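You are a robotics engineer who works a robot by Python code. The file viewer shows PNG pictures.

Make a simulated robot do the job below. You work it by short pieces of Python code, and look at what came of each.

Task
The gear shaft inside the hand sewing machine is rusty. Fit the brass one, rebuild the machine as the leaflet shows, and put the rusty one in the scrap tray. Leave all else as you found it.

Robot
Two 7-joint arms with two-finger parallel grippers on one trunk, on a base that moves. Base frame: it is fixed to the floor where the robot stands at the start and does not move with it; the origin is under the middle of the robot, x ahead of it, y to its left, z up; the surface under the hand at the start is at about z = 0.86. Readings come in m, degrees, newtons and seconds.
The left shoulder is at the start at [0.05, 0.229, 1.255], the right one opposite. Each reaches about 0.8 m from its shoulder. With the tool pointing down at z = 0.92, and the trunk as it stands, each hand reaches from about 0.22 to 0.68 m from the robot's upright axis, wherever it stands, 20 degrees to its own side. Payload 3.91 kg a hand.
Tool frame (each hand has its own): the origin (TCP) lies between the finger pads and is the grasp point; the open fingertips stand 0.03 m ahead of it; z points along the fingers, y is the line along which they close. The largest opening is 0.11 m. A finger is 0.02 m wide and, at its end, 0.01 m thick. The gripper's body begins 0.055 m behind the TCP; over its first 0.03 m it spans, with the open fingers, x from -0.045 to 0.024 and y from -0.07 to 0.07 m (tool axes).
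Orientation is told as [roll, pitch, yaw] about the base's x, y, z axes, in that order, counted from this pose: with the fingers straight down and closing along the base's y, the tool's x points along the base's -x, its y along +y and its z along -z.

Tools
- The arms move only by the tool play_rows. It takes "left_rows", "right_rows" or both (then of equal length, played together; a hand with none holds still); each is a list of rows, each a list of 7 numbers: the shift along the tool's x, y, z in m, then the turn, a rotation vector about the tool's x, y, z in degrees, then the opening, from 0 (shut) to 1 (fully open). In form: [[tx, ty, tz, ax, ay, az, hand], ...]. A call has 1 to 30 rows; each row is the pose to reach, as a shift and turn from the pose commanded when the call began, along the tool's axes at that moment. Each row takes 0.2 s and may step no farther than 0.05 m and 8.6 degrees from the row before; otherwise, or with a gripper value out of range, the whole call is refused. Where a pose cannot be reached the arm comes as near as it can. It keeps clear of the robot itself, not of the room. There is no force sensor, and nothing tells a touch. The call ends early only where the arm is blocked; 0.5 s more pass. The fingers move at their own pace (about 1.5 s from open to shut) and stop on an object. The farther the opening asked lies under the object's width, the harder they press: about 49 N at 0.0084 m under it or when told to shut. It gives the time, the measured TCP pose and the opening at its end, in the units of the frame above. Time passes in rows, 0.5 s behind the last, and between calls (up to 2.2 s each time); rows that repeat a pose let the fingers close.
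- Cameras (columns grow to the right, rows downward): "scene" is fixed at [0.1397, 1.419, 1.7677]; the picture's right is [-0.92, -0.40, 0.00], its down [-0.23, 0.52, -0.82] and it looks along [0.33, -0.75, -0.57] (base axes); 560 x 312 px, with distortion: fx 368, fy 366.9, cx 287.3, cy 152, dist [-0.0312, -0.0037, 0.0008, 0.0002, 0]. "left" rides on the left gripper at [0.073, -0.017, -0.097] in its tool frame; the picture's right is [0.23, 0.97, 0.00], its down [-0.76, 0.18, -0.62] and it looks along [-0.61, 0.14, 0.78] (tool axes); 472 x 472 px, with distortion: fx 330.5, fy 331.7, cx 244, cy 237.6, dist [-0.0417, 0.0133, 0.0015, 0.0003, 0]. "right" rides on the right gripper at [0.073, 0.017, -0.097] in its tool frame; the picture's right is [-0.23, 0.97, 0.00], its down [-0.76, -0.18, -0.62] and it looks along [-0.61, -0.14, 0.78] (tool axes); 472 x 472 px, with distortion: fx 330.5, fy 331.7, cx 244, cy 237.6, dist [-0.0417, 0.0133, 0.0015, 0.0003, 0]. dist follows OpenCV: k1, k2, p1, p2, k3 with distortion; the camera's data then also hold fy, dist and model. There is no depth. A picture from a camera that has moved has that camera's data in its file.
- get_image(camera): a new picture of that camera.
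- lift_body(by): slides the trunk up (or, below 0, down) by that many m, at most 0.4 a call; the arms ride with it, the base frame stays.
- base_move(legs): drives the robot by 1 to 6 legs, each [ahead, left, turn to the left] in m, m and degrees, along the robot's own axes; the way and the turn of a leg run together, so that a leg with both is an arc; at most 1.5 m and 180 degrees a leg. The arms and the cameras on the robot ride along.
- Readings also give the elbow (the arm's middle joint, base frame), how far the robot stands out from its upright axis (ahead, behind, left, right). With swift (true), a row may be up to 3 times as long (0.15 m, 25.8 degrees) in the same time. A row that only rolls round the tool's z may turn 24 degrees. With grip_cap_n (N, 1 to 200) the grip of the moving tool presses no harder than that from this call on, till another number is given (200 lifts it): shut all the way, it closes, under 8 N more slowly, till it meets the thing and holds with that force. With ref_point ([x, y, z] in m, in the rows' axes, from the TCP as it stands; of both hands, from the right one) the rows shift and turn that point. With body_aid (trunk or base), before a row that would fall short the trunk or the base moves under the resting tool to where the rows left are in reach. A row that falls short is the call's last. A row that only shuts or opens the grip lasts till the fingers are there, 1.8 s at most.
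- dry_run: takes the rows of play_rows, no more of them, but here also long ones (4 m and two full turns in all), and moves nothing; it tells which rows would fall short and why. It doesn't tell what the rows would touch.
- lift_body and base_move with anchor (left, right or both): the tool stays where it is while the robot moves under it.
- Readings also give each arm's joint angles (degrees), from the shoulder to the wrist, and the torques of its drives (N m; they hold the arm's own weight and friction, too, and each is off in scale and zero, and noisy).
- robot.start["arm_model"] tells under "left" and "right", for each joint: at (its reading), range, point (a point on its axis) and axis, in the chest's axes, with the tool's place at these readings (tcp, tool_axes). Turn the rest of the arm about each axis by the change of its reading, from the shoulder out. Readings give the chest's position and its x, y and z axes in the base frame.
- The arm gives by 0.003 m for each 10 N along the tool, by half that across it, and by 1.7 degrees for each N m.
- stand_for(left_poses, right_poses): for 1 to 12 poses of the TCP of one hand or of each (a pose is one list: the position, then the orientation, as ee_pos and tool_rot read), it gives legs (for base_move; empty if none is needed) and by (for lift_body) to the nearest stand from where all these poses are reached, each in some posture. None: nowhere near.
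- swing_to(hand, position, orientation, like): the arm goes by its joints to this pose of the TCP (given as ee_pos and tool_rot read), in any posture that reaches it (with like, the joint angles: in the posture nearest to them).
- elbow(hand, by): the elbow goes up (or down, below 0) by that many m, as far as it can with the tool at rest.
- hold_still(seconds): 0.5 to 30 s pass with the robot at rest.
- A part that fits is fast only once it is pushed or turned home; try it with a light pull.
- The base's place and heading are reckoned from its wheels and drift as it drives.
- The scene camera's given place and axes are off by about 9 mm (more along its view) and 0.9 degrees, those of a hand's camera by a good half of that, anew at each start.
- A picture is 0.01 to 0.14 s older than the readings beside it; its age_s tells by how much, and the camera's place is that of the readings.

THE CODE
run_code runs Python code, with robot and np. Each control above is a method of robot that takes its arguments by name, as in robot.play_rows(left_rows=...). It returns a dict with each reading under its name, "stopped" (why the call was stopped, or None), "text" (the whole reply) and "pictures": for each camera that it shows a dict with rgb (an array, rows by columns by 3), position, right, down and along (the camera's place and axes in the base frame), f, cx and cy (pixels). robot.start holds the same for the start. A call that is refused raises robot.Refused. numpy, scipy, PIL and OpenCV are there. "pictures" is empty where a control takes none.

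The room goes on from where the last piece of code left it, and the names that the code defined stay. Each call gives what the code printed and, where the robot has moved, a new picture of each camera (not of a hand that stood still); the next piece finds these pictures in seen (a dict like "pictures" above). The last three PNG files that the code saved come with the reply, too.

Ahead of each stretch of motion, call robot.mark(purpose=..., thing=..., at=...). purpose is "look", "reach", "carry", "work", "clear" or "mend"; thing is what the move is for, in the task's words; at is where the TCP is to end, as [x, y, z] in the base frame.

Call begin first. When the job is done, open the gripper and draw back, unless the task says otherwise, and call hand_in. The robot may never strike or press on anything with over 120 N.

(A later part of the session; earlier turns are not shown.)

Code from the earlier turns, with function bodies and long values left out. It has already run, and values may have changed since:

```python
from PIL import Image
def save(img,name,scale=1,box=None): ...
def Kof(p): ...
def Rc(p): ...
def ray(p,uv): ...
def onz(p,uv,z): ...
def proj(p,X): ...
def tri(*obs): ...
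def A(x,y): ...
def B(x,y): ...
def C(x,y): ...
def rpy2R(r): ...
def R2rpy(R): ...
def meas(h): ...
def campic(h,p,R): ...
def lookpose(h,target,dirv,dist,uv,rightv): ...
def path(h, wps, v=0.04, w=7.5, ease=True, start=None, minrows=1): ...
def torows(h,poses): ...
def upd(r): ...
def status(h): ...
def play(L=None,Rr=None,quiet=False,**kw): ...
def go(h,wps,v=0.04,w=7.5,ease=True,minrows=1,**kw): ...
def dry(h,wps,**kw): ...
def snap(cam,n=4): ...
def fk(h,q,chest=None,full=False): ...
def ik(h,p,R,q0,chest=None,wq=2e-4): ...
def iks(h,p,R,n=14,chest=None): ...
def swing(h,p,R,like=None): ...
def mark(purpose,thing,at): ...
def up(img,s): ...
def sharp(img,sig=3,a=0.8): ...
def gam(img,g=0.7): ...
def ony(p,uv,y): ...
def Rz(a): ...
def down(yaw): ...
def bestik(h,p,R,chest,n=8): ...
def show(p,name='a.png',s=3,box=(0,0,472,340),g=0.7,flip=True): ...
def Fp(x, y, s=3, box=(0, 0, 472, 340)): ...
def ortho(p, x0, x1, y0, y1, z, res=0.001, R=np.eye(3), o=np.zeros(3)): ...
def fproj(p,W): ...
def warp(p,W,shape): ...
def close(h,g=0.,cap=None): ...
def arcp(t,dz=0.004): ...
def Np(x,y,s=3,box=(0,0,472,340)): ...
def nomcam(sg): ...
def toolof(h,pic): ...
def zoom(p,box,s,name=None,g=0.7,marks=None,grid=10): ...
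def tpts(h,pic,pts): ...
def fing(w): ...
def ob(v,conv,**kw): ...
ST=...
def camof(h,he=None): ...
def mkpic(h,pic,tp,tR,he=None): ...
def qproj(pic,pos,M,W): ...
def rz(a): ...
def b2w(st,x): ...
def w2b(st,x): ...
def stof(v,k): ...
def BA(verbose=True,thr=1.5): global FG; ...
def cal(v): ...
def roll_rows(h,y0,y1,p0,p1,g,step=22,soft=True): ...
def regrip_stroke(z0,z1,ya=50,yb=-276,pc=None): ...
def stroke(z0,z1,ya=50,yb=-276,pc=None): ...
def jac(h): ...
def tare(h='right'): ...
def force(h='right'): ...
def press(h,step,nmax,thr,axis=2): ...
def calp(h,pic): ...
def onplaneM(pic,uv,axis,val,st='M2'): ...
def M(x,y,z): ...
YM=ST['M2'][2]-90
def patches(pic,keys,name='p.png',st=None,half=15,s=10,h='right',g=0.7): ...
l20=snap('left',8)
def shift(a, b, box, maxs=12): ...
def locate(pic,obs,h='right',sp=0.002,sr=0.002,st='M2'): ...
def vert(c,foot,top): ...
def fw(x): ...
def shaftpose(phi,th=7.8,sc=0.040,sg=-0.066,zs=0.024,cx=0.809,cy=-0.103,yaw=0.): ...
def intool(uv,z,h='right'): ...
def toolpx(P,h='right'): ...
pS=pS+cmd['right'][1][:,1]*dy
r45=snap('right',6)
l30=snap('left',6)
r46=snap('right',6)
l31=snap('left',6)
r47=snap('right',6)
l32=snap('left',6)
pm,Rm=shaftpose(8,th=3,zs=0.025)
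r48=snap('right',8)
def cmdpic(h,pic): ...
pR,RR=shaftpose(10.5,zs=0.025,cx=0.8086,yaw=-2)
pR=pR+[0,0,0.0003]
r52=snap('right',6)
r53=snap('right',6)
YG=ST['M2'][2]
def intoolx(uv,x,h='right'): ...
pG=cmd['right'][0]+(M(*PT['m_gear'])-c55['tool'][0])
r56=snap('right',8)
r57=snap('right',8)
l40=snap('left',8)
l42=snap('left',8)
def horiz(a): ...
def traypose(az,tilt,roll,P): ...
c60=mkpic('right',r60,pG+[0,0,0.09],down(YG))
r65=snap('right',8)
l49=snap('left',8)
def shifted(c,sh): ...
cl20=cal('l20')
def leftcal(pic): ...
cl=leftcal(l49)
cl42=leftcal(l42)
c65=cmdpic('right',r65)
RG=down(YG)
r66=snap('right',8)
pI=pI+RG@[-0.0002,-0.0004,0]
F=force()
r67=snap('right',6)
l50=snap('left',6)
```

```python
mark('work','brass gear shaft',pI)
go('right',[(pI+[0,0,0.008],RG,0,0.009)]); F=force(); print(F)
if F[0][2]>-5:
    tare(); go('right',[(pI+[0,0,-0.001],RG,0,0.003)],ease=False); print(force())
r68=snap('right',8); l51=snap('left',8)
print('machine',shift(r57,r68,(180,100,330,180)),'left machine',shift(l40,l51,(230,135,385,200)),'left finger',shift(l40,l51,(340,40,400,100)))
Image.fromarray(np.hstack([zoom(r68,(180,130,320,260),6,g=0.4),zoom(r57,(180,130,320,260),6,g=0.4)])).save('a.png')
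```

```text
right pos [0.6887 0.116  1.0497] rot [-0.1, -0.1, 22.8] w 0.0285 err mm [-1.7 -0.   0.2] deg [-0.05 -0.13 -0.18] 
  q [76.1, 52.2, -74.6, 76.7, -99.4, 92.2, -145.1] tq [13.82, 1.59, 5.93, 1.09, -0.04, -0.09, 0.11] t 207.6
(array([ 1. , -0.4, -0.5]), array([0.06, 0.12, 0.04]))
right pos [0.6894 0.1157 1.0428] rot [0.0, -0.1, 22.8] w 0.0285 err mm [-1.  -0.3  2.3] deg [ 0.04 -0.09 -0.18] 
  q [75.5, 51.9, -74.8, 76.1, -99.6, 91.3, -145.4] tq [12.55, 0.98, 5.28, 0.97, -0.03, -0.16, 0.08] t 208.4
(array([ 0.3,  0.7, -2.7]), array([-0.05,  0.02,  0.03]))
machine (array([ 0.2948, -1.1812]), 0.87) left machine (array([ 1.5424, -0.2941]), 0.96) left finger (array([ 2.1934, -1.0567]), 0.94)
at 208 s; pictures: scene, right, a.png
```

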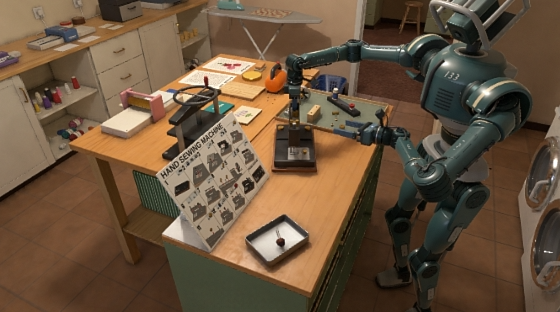

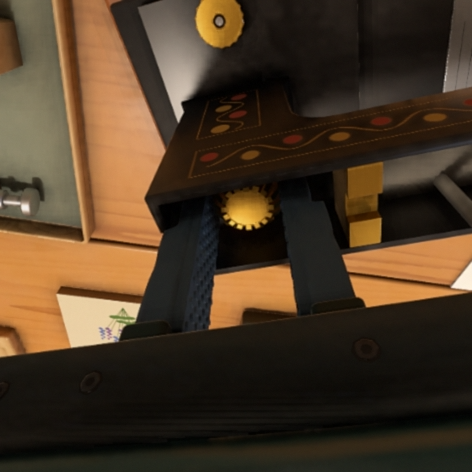

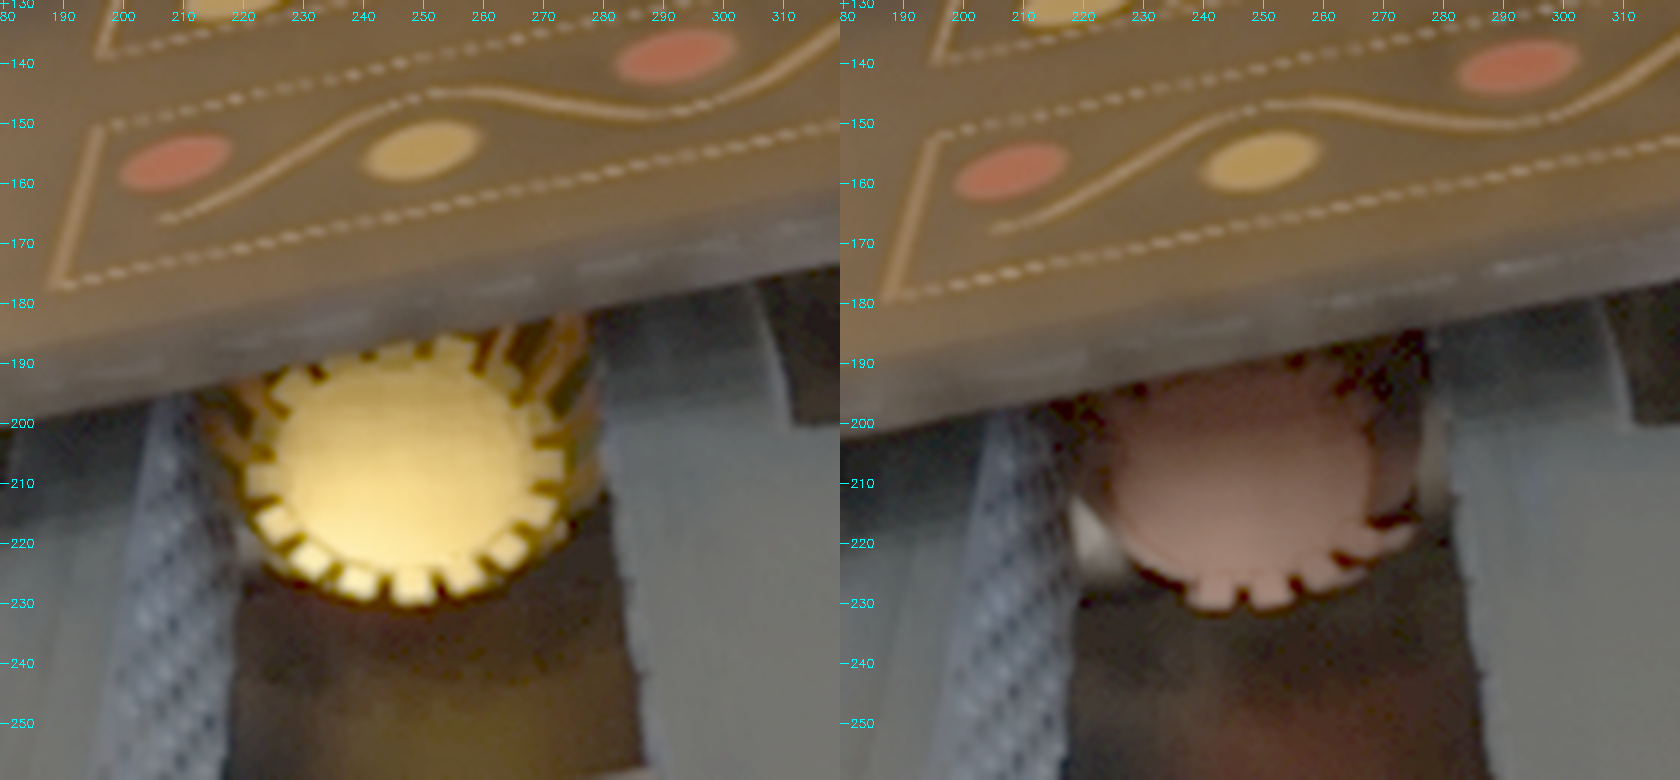

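```python
go('right',[(pI+[0,0,-0.004],RG,0)],ease=False); print(force()); r68b=snap('right',6); print(shift(r68,r68b,(180,100,330,180)),shift(r68,r68b,(225,195,270,232)))
mark('clear','brass gear shaft',pI+[0,0,0.07])
play(Rr=[(pI+[0,0,0.0005],RG,0),(pI+[0,0,0.001],RG,0.29),(pI+[0,0,0.001],RG,0.29),(pI+[0,0,0.001],RG,0.29)])
go('right',[(pG+[0,0,0.016],RG,0.29,0.006)],ease=False)
r69=snap('right',8)
Image.fromarray(np.hstack([zoom(r69,(180,110,320,240),6,g=0.4),zoom(r56,(180,110,320,240),6,g=0.4)])).save('a.png'); print(shift(r56,r69,(180,80,330,150)))
```

```text
right pos [0.6894 0.1157 1.0427] rot [0.0, -0.2, 22.8] w 0.0285 err mm [-1.  -0.3  5.2] deg [ 0.08 -0.18 -0.18] 
  q [75.4, 51.9, -74.7, 76.0, -99.7, 91.2, -145.5] tq [9.5, 0.31, 2.88, 0.93, 0.03, -0.38, 0.11] t 208.9
(array([  0.3,   1.9, -10.1]), array([-0.07, -0.04,  0.  ]))
(array([-0.15  , -0.0239]), 0.99) (array([0.0088, 0.0117]), 0.99)
right pos [0.6894 0.1158 1.0426] rot [0.0, -0.2, 22.8] w 0.0324 err mm [-1.  -0.2  0.1] deg [ 0.08 -0.18 -0.18] 
  q [75.4, 52.0, -74.7, 76.3, -99.7, 91.3, -145.3] tq [14.47, 1.9, 5.39, 1.21, 0.01, 0.0, 0.11] t 209.8
right pos [0.6907 0.1165 1.058 ] rot [-0.1, -0.3, 22.8] w 0.0324 err mm [-0.1  0.   0.5] deg [ 0.02 -0.32 -0.18] 
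  q [76.9, 52.0, -74.2, 76.3, -99.2, 93.1, -145.4] tq [14.26, 2.06, 5.6, 1.26, 0.06, 0.08, 0.07] t 210.7
(array([-0.3958, -2.3051]), 0.94)
at 211 s; pictures: scene, right, a.png
```

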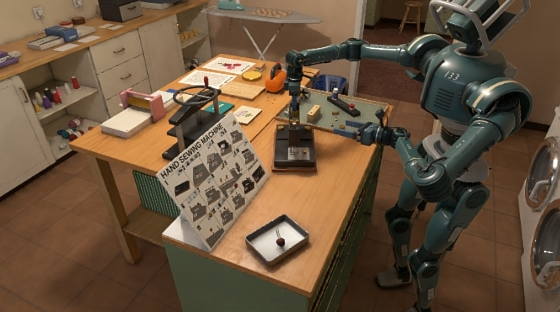

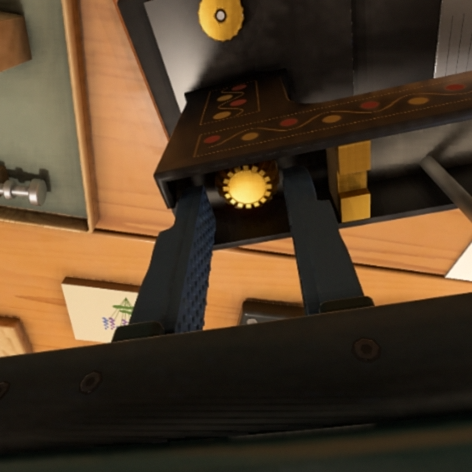

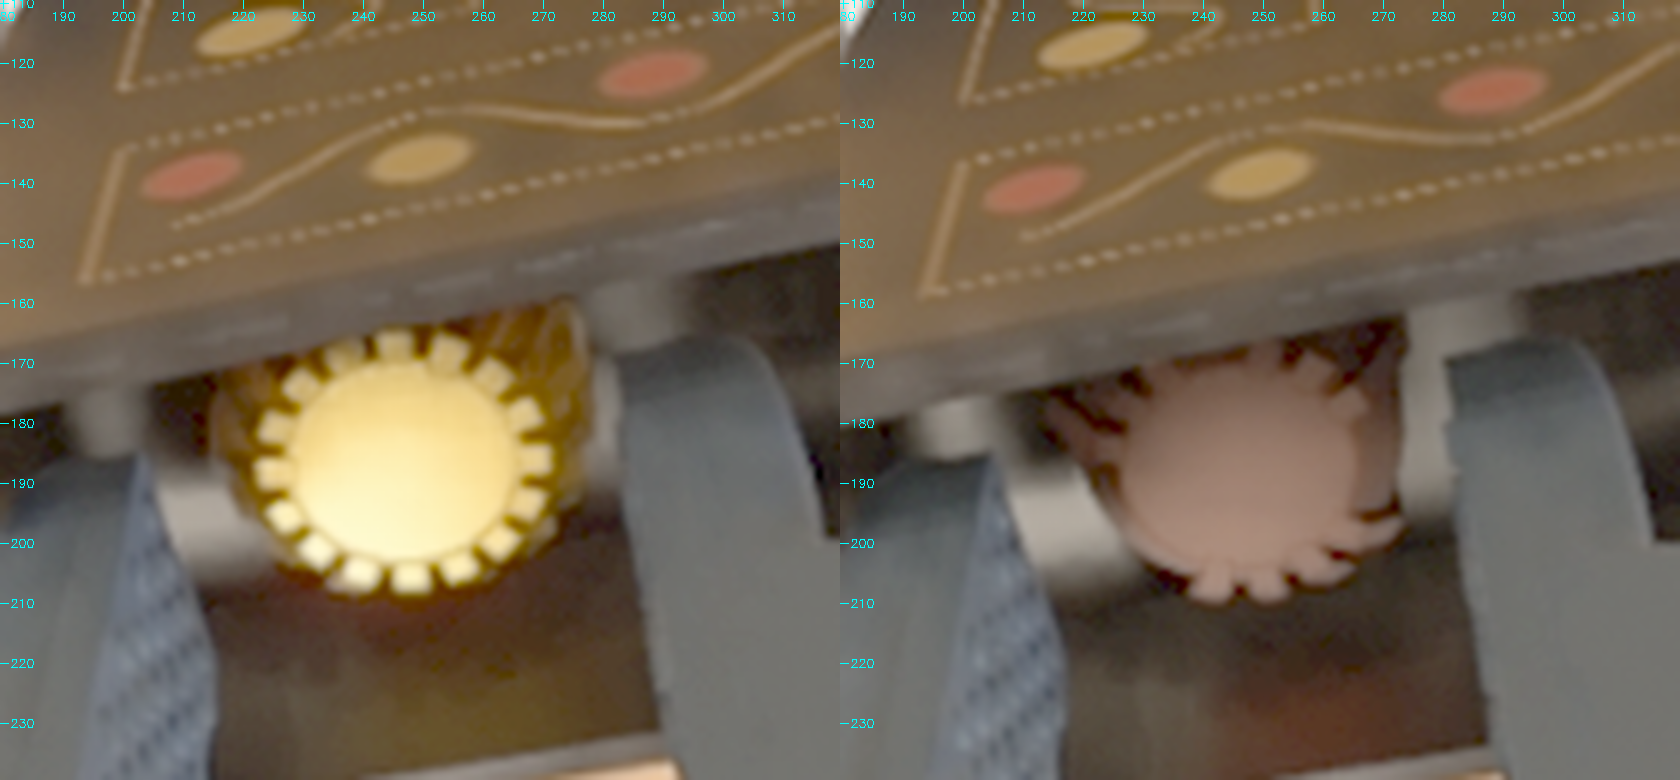

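```python
mark('reach','main shaft',pR)
wps=[(pG+[0,0,0.05],RG,0.29,0.015),((0.70,0.05,1.105),down(0),0.28),((0.75,-0.10,1.07),down(-60),0.24),(pR-RR[:,2]*0.07,RR,0.2),(pR-RR[:,2]*0.035,RR,0.2,0.02)]
dry('right',wps,w=8)
go('right',wps,w=8)
```

```text
21 every row is in reach
right pos [ 0.7926 -0.1997  0.9603] rot [10.6, -7.8, -92.0] w 0.0222 err mm [-1.7 -0.1  0.2] deg [-0.   -0.1   0.01] 
  q [60.8, 68.7, -71.8, 47.7, -102.1, 68.1, -73.4] tq [10.66, 6.7, 4.15, -0.18, -0.2, -0.16, 0.05] t 215.4
at 215 s; pictures: scene, right
```

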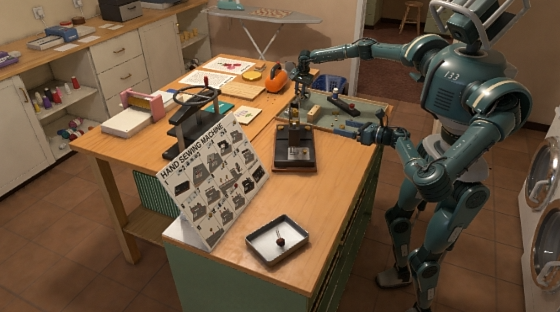

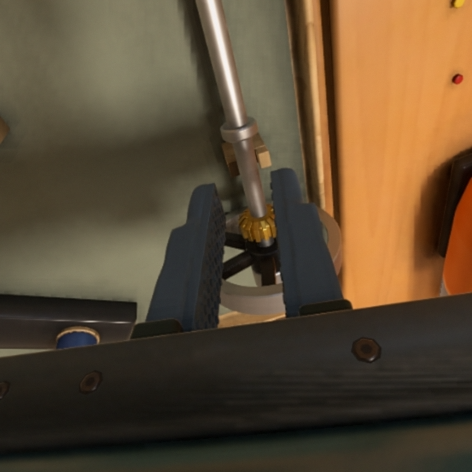

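```python
r70=snap('right',8)
Image.fromarray(np.hstack([zoom(r70,(170,20,360,290),4,g=0.5),zoom(r53,(170,20,360,290),4,g=0.5)])).save('a.png')
print(shift(r53,r70,(215,115,265,160)),shift(r53,r70,(232,200,272,250)),shift(r53,r70,(310,215,350,290)))
```

```text
(array([-0.9704, -2.3975]), 0.96) (array([-1.1325, -1.6311]), 0.93) (array([-0.3154, -1.9848]), 0.81)
at 215 s; pictures: a.png
```

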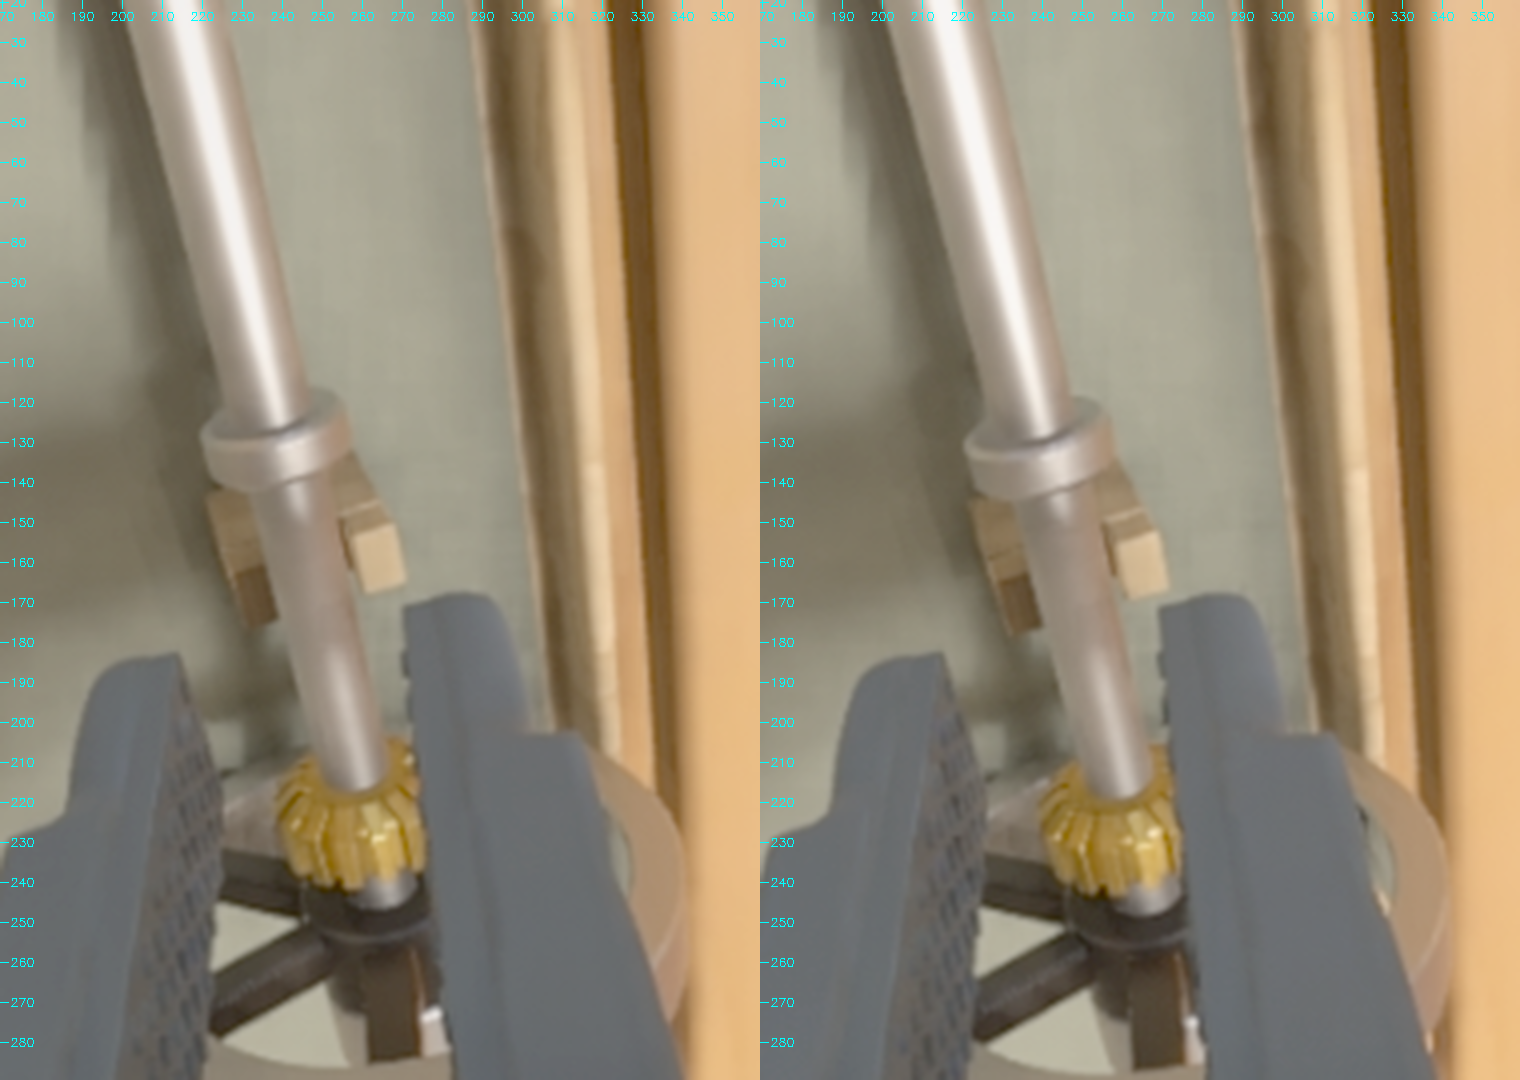

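```python
pR2=pR+RR[:,2]*0.0008
tare(); go('right',[(pR2,RR,0.18,0.009)]); print(force())
r71=snap('right',8)
s1_,s2_=shift(r45,r71,(214,146,262,174)),shift(r45,r71,(180,0,225,60)); print(s1_,s2_,shift(r52,r71,(232,245,275,300)))
Image.fromarray(np.hstack([zoom(r71,(170,100,320,300),5,g=0.5),zoom(r45,(170,100,320,300),5,g=0.5)])).save('a.png')
```

```text
right pos [ 0.7994 -0.2034  0.9242] rot [10.5, -7.8, -92.0] w 0.0196 err mm [-1.2  1.2 -1.1] deg [-0. -0.  0.] 
  q [58.3, 63.2, -71.6, 37.7, -100.5, 63.9, -78.2] tq [11.4, 7.0, 3.29, 0.03, -0.12, -0.09, 0.11] t 217.2
(array([-0.7,  0.3,  0.5]), array([-0.03, -0.03, -0.05]))
(array([ 1.4229, -0.9597]), 0.59) (array([ 7.0947, 10.8423]), 0.81) (array([1.5671, 2.4787]), 0.91)
at 217 s; pictures: scene, right, a.png
```

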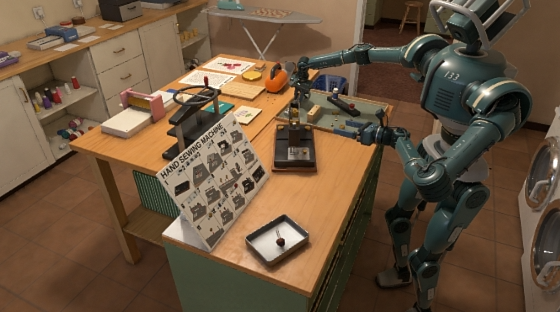

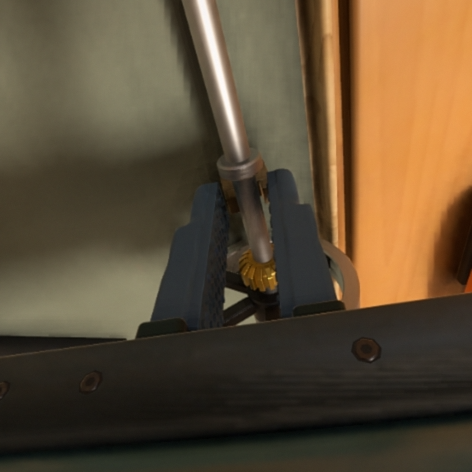

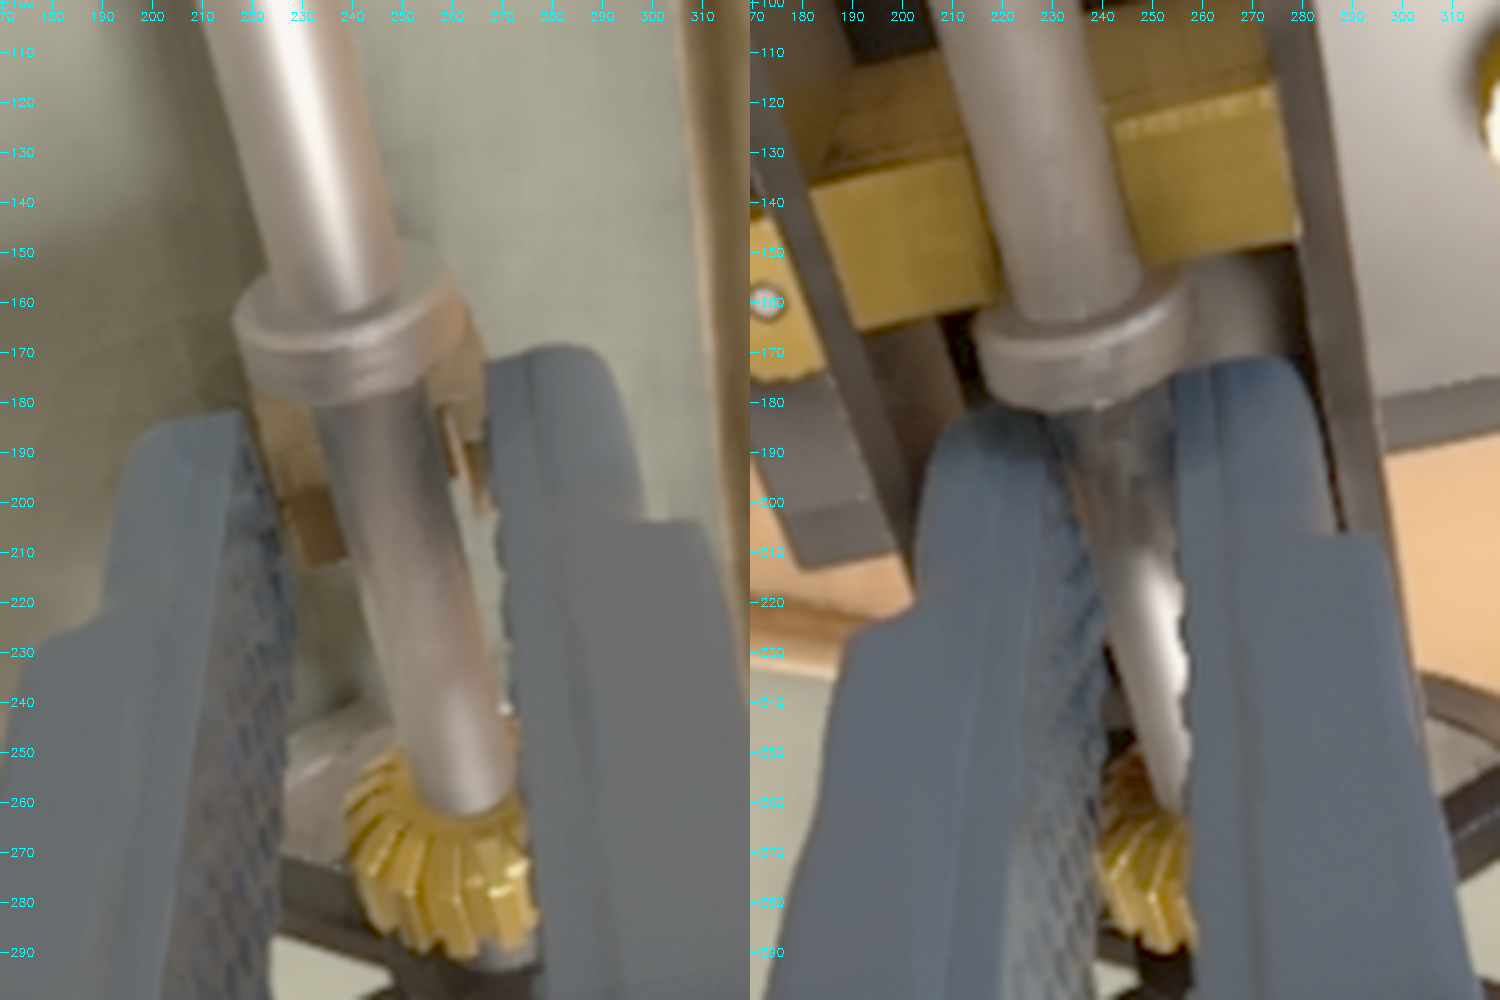

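```python
close('right',0); tare()
mark('carry','main shaft',pS)
go('right',[(pR2+[0,0,0.003],RR,0,0.003),(pR2+[0,0,0.014],RR,0,0.006)],ease=False); print(force())
r72=snap('right',6); print(shift(r48,r72,(214,146,262,174)),shift(r48,r72,(236,245,262,292)),shift(r48,r72,(318,245,360,300)))
wps=[(pR+[0,0,0.04],RR,0,0.02),((0.785,-0.15,1.075),Rm,0,0.03),((0.735,0.0,1.135),down(-76),0,0.03),(pS+[0,0,0.066],down(YM),0,0.025),(pS+[0,0,0.036],down(YM),0,0.012)]
go('right',wps,w=5)
```

```text
right pos [ 0.7998 -0.2034  0.9245] rot [10.5, -7.8, -92.0] w 0.0094 err mm [-0.8  1.2 -0.8] deg [-0. -0.  0.] 
  q [58.3, 63.2, -71.5, 37.7, -100.5, 63.9, -78.2] tq [10.37, 6.61, 3.02, 0.14, -0.12, 0.08, 0.08] t 217.8
right pos [ 0.7998 -0.2055  0.9387] rot [10.3, -7.6, -92.0] w 0.0093 err mm [-0.8 -0.9 -0.6] deg [ 0.21  0.19 -0.03] 
  q [59.5, 64.7, -71.4, 39.7, -100.9, 65.6, -77.7] tq [12.58, 7.82, 4.22, 0.24, -0.41, -0.29, 0.14] t 218.8
(array([1.3, 0.1, 5.1]), array([-0.1 , -0.03, -0.06]))
(array([-0.1176, -0.6686]), 0.86) (array([-0.3589, -0.1563]), 0.91) (array([-0.2475,  1.3856]), 0.69)
right pos [0.6827 0.1328 1.0999] rot [0.0, 0.1, -66.9] w 0.0093 err mm [-0.3 -0.3  0.9] deg [0.09 0.04 0.09] 
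  q [80.1, 49.7, -70.7, 76.7, -99.0, 99.9, -53.4] tq [17.01, 1.47, 6.87, 1.58, 0.0, 0.06, 0.11] t 223.5
at 223 s; pictures: scene, right
```

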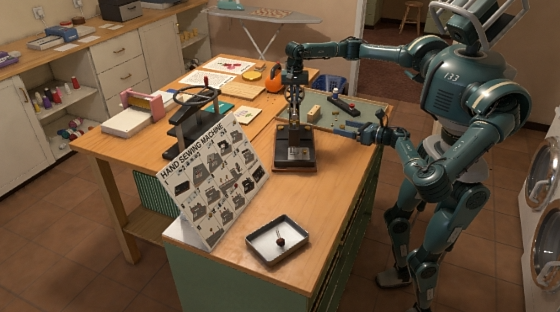

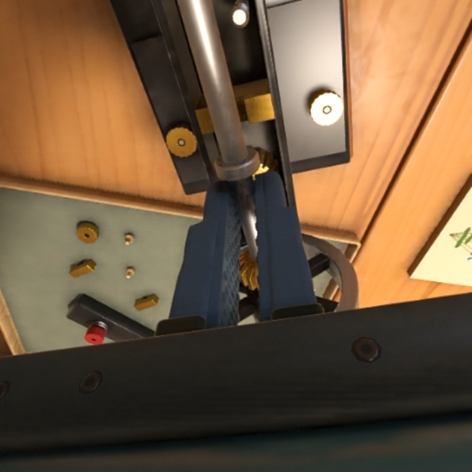

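```python
go('right',[(pS+[0,0,0.026],down(YM),0,0.005)],ease=False); tare()
r73=snap('right',8); l52=snap('left',8)
print('R saddle',shift(r47,r73,(243,92,280,132)),shift(r47,r73,(190,105,215,140)),'stud',shift(r47,r73,(226,2,256,32)),'bnut',shift(r47,r73,(310,90,350,135)),'collar',shift(r47,r73,(216,155,258,180)))
lm=shift(l32,l52,(232,135,385,200))[0]
print('L machine',lm,'disc',shift(l32,l52,(230,85,253,110))[0]-lm,'collar1',shift(l32,l52,(255,86,273,110))[0]-lm,'collar2',shift(l32,l52,(335,73,353,95))[0]-lm,'wheel',shift(l32,l52,(400,28,438,100))[0]-lm,'finger',shift(l32,l52,(345,10,395,70))[0]-lm)
Image.fromarray(np.vstack([zoom(l52,(200,25,440,135),6),zoom(l32,(200,25,440,135),6)])).save('a.png')
Image.fromarray(np.hstack([zoom(r73,(170,0,330,200),5,g=0.5),zoom(r47,(170,0,330,200),5,g=0.5)])).save('b.png')
```

```text
right pos [0.6826 0.1331 1.0889] rot [0.0, 0.1, -67.0] w 0.0093 err mm [-0.4 -0.  -0.1] deg [ 0.09  0.04 -0.01] 
  q [79.0, 49.8, -70.9, 76.8, -99.3, 98.7, -53.4] tq [16.81, 0.76, 6.72, 1.22, -0.06, 0.0, 0.08] t 224.3
R saddle (array([-0.0852, -2.232 ]), 0.97) (array([-0.1951, -2.2732]), 0.9) stud (array([ 0.3825, -3.1874]), 0.97) bnut (array([ 0.144 , -1.1099]), 0.99) collar (array([-0.4006, -1.0314]), 0.87)
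L machine [ 1.5588 -0.3331] disc [ 1.2155 -0.3506] collar1 [ 0.8716 -0.7914] collar2 [ 0.8938 -1.2079] wheel [ 0.6106 -1.1942] finger [ 1.0139 -1.3302]
at 224 s; pictures: scene, right, a.png, b.png
```

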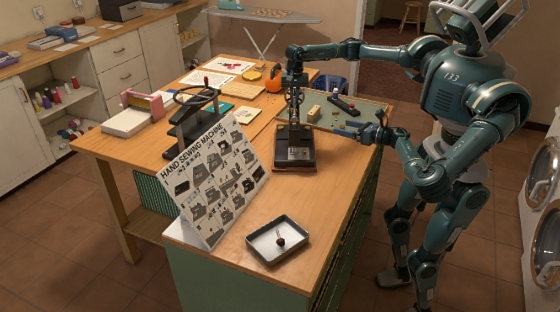

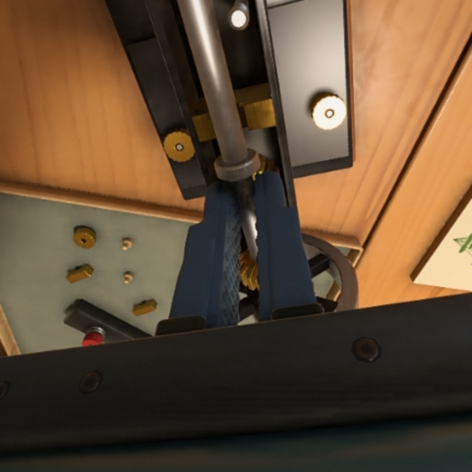

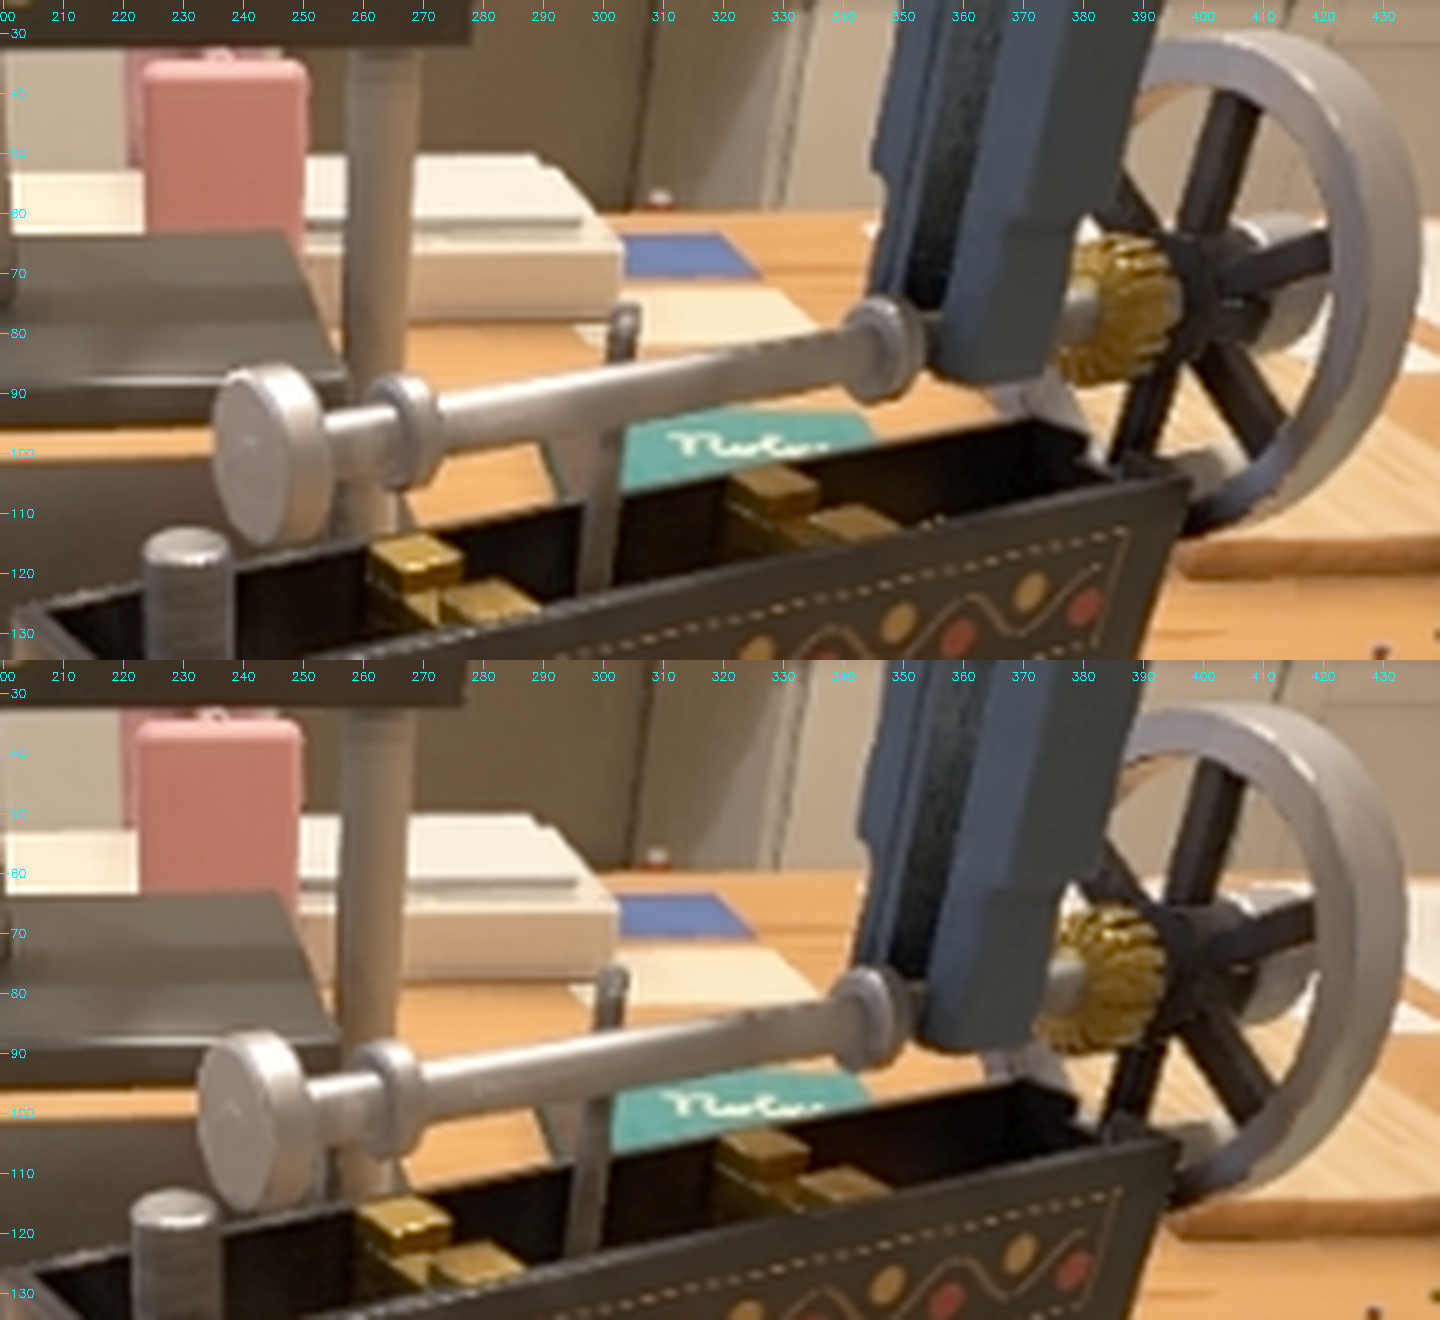

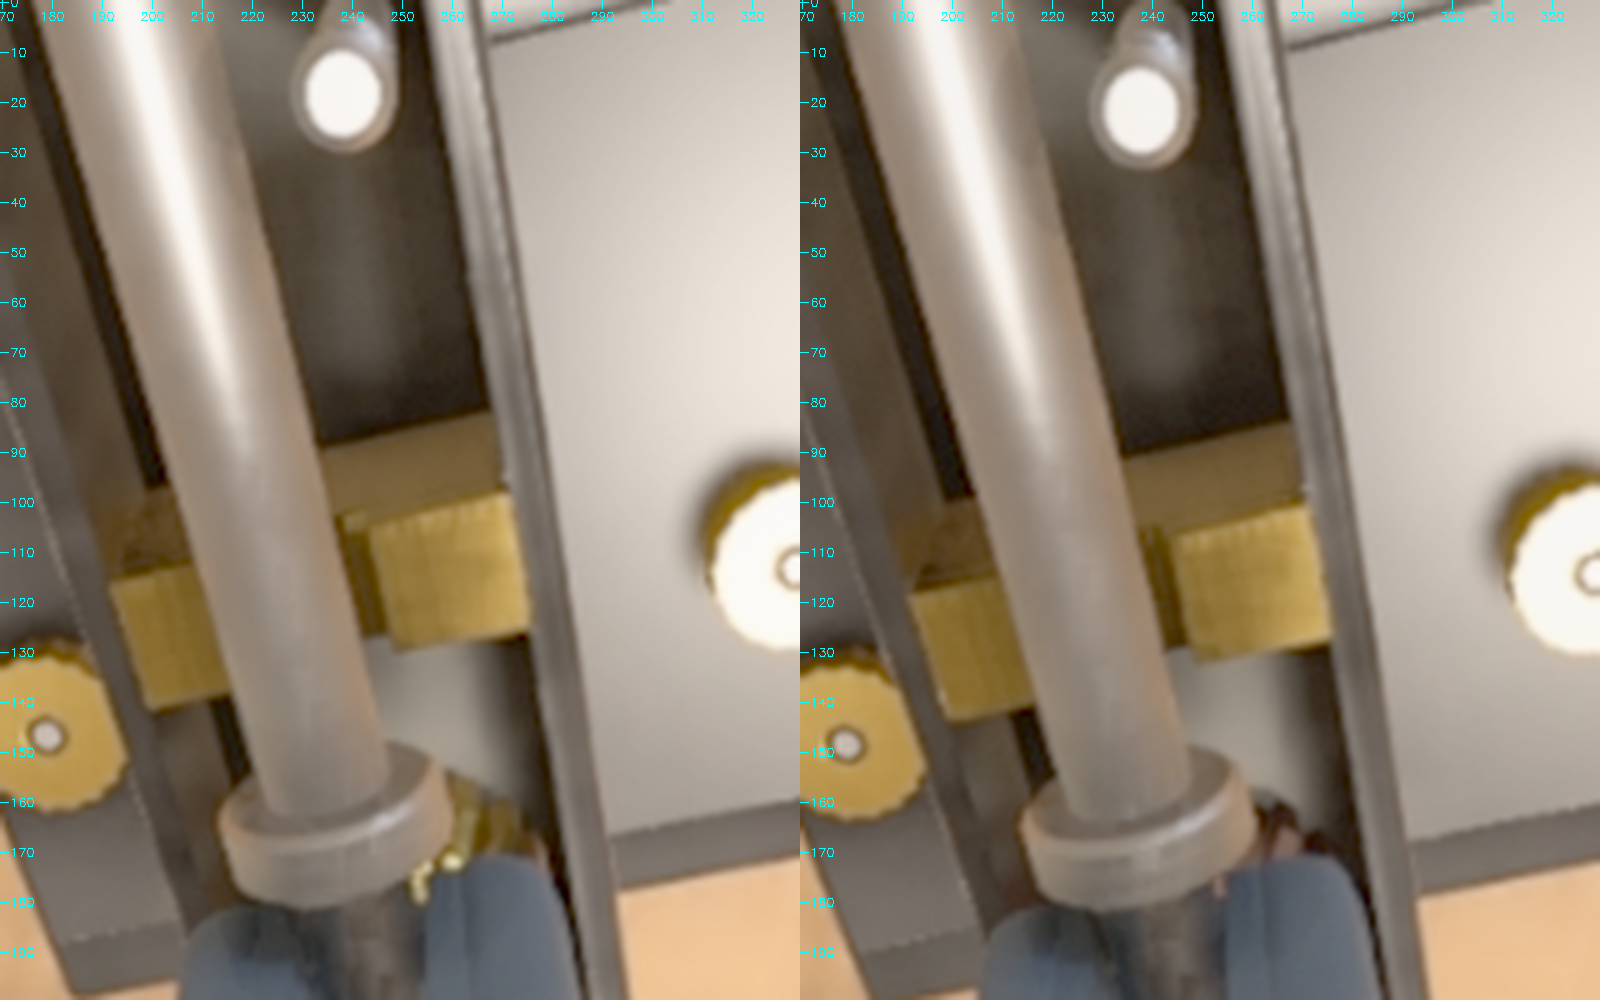

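```python
def edges(pic,row,x0,x1):
    g=np.sqrt(pic['rgb'].astype(float).mean(2)+4); s=g[row-1:row+2,x0:x1].mean(0); d=np.gradient(s); return [(x0+i,round(d[i],2)) for i in range(1,len(d)-1) if abs(d[i])>0.25 and abs(d[i])>=abs(d[i-1]) and abs(d[i])>=abs(d[i+1])]
for nm,p in(('r73',r73),('r47',r47),('r45',r45)):
    print(nm,edges(p,5,170,222),edges(p,75,190,240),edges(p,145,208,252))
zs=0.0525
for uv in [(191.5,115.5),(271,98),(198.8,141.7),(275.7,125.5),(243.5,105.5),(248.7,130)]: print(intool(uv,zs))
print('stud',intool((238,18.5),1.089-1.0729))
c=locate(r73,[('m_nut',(238,18.5)),('m_s2NF',(191.5,115.5)),('m_s2NB',(271,98)),('m_s2WF',(198.8,141.7)),('m_s2WB',(275.7,125.5)),('m_fnut',(179,146.7)),('m_bnut',(328.6,113))])
tp,tR=c['tool']; print(w2b(ST['M2'],tp),R2rpy(tR))
```

```text
r73 [(171, np.float64(-0.88)), (178, np.float64(2.29)), (192, np.float64(0.92)), (200, np.float64(-0.8)), (204, np.float64(-0.7)), (212, np.float64(-0.49))] [(192, np.float64(-0.97)), (198, np.float64(2.37)), (212, np.float64(0.9)), (217, np.float64(-0.79)), (229, np.float64(-1.95))] [(213, np.float64(-1.0)), (218, np.float64(2.46))]
r47 [(178, np.float64(2.19)), (192, np.float64(0.89)), (201, np.float64(-0.8)), (205, np.float64(-0.69)), (213, np.float64(-0.55))] [(198, np.float64(2.41)), (212, np.float64(0.9)), (217, np.float64(-0.75)), (230, np.float64(-1.79))] [(212, np.float64(-1.15)), (218, np.float64(2.47))]
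r45 [(174, np.float64(-0.32)), (178, np.float64(1.02)), (193, np.float64(0.89)), (201, np.float64(-0.98)), (205, np.float64(-0.8)), (212, np.float64(0.56))] [(198, np.float64(1.54)), (212, np.float64(0.91)), (217, np.float64(-0.78)), (229, np.float64(-1.75))] [(216, np.float64(-0.51)), (219, np.float64(0.97)), (241, np.float64(-0.35)), (245, np.float64(-0.72)), (247, np.float64(0.36))]
[ 0.0326 -0.0176  0.0525]
[0.0322 0.0179 0.0525]
[ 0.0204 -0.0181  0.0525]
[0.02   0.0179 0.0525]
[0.0317 0.0057 0.0525]
[0.0206 0.0056 0.0525]
stud [0.0663 0.0123 0.0161]
locate d [-0.3386 -0.6807 -1.1482] [ 0.0051 -0.1239  0.0864] res 0.6508782080836681
[-0.002  -0.0659  1.0886] [  0.0098   0.0502 -66.9229]
at 224 s; pictures: none, as the robot has not moved
```

```python
RS=down(YM); pS2=pS+RS@[0.0004,0,0]
mark('work','main shaft',pS2)
go('right',[(pS2+[0,0,0.016],RS,0,0.005),(pS2+[0,0,0.008],RS,0,0.003)],ease=False); print(force())
r74=snap('right',8); l53=snap('left',8)
print('R saddle',shift(r46,r74,(246,105,282,142)),'stud',shift(r46,r74,(226,10,256,42)),'collar',shift(r46,r74,(216,155,258,180)))
lm=shift(l31,l53,(232,142,385,200))[0]
print('L machine',lm,'disc',shift(l31,l53,(238,105,253,130))[0]-lm,'collar1',shift(l31,l53,(257,106,272,126))[0]-lm,'collar2',shift(l31,l53,(333,91,350,110))[0]-lm,'wheel',shift(l31,l53,(400,48,432,120))[0]-lm)
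Image.fromarray(np.hstack([zoom(r74,(170,0,330,200),5,g=0.5),zoom(r46,(170,0,330,200),5,g=0.5)])).save('b.png')
```

```text
right pos [0.6825 0.1335 1.0714] rot [0.0, 0.1, -66.9] w 0.0093 err mm [-0.4  0.   0.4] deg [0.09 0.04 0.09] 
  q [77.3, 49.7, -71.4, 76.8, -99.9, 96.7, -53.4] tq [16.52, 0.87, 6.72, 1.24, -0.06, 0.02, 0.13] t 225.5
(array([-0.2, -0.1, -0.3]), array([ 0.01, -0.02, -0.05]))
R saddle (array([-1.242 , -0.0271]), 0.92) stud (array([-0.9342,  2.8286]), 0.97) collar (array([-0.6342, -0.7215]), 0.91)
L machine [ 1.4655 -0.2411] disc [-0.4669 -2.7657] collar1 [-0.6274 -2.9053] collar2 [-0.2073 -3.222 ] wheel [-0.1843 -2.9998]
at 226 s; pictures: scene, right, b.png
```

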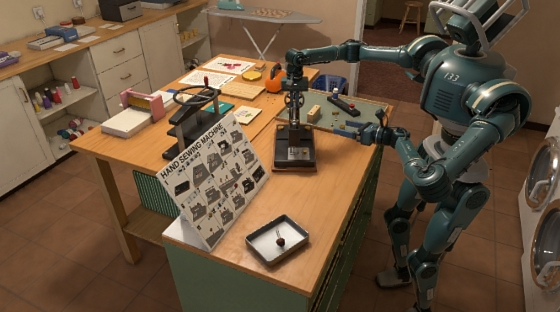

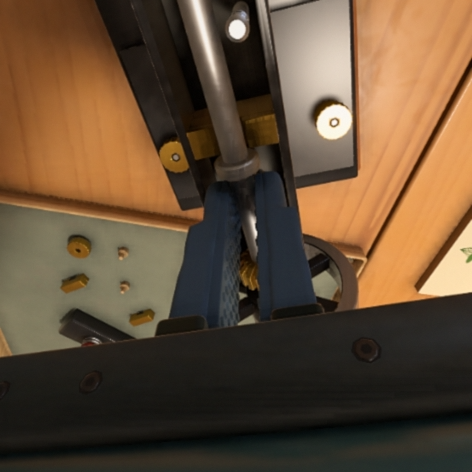

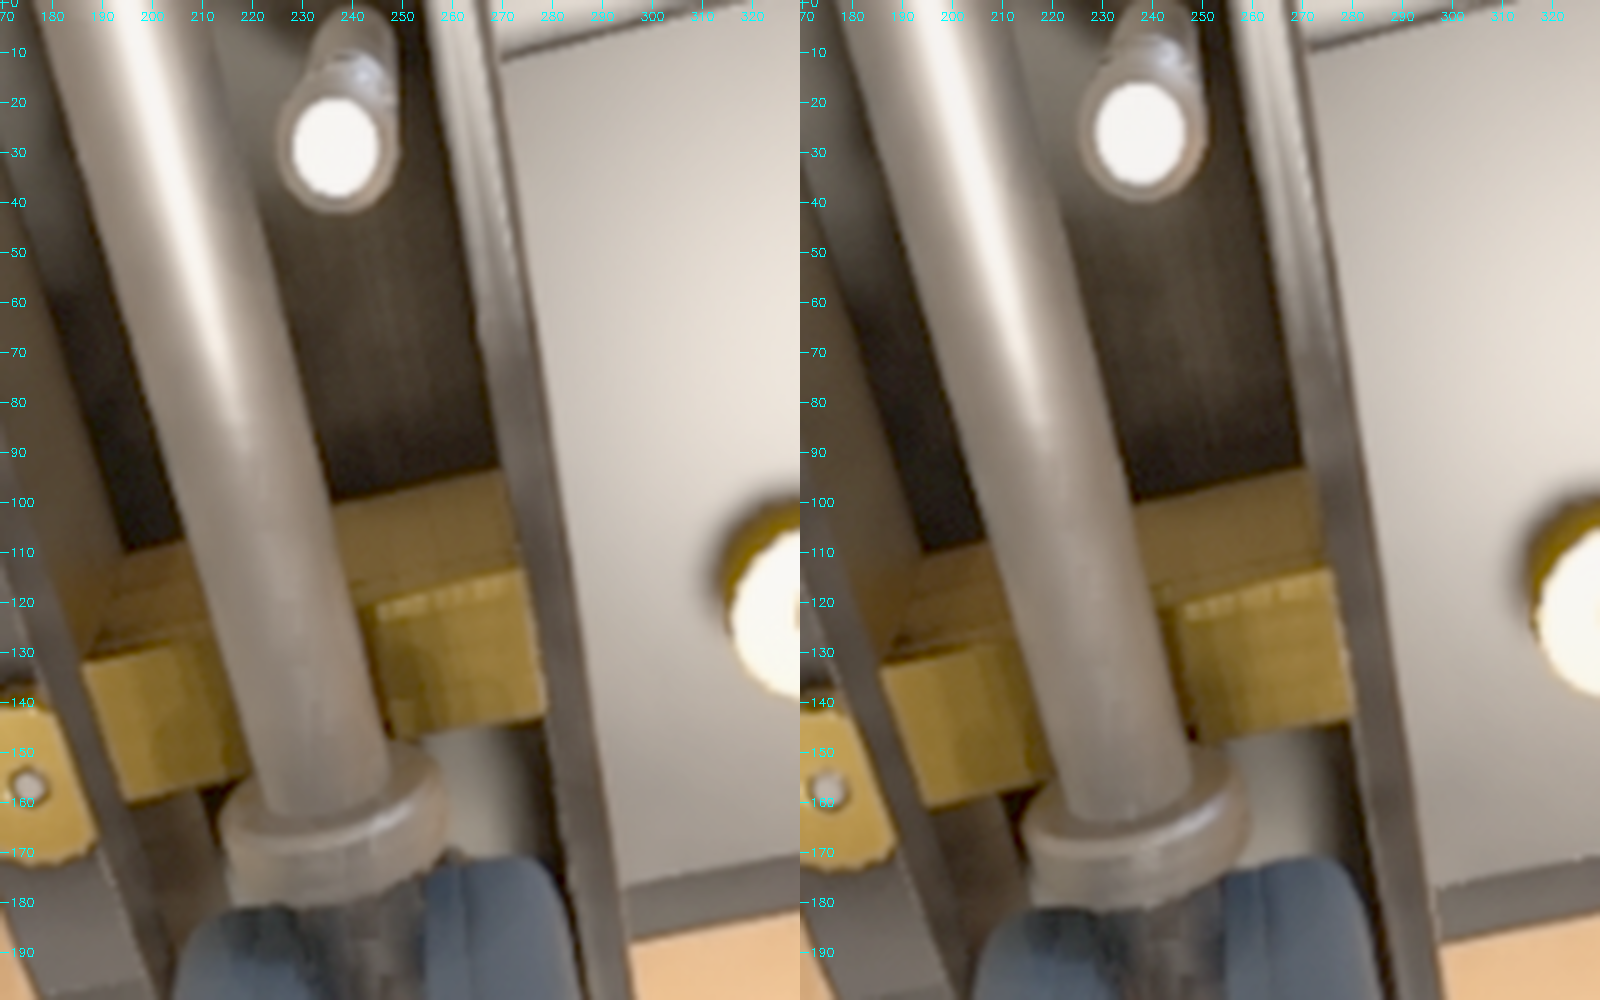

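```python
pS2=pS+RS@[0.0001,0.0002,0]
go('right',[(pS2+[0,0,0.003],RS,0,0.002),(pS2+[0,0,-0.0015],RS,0,0.0022)],ease=False); print(force())
r75=snap('right',8); l54=snap('left',8)
print('R saddle',shift(r45,r75,(246,110,282,148)),'stud',shift(r45,r75,(220,10,250,44)),'collar',shift(r45,r75,(216,155,258,180)))
lm=shift(l30,l54,(232,142,385,200))[0]
print('L machine',lm,'disc',shift(l30,l54,(238,110,253,135))[0]-lm,'collar1',shift(l30,l54,(257,111,272,130))[0]-lm,'collar2',shift(l30,l54,(333,96,348,112))[0]-lm,'wheel',shift(l30,l54,(400,52,432,125))[0]-lm)
Image.fromarray(np.vstack([zoom(l54,(200,45,440,145),6),zoom(l30,(200,45,440,145),6)])).save('a.png')
```

```text
right pos [0.6812 0.1337 1.0698] rot [0.1, 0.2, -67.1] w 0.0093 err mm [-2.   0.4  8.3] deg [ 0.22 -0.01 -0.11] 
  q [77.0, 49.8, -71.3, 76.7, -100.1, 96.1, -53.4] tq [8.63, 1.09, 2.5, 0.56, -0.15, -0.32, 0.01] t 226.7
(array([  1. ,  -0. , -16.2]), array([ 0.22, -0.05,  0.07]))
R saddle (array([ 0.4643, -2.0966]), 0.86) stud (array([3.8004, 3.9912]), 0.86) collar (array([-0.6717, -0.7456]), 0.87)
L machine [ 1.1728 -0.1079] disc [-0.7908 -7.253 ] collar1 [-0.6364 -6.8978] collar2 [ 0.7856 -6.3294] wheel [ 0.7238 -5.647 ]
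at 227 s; pictures: scene, a.png
```

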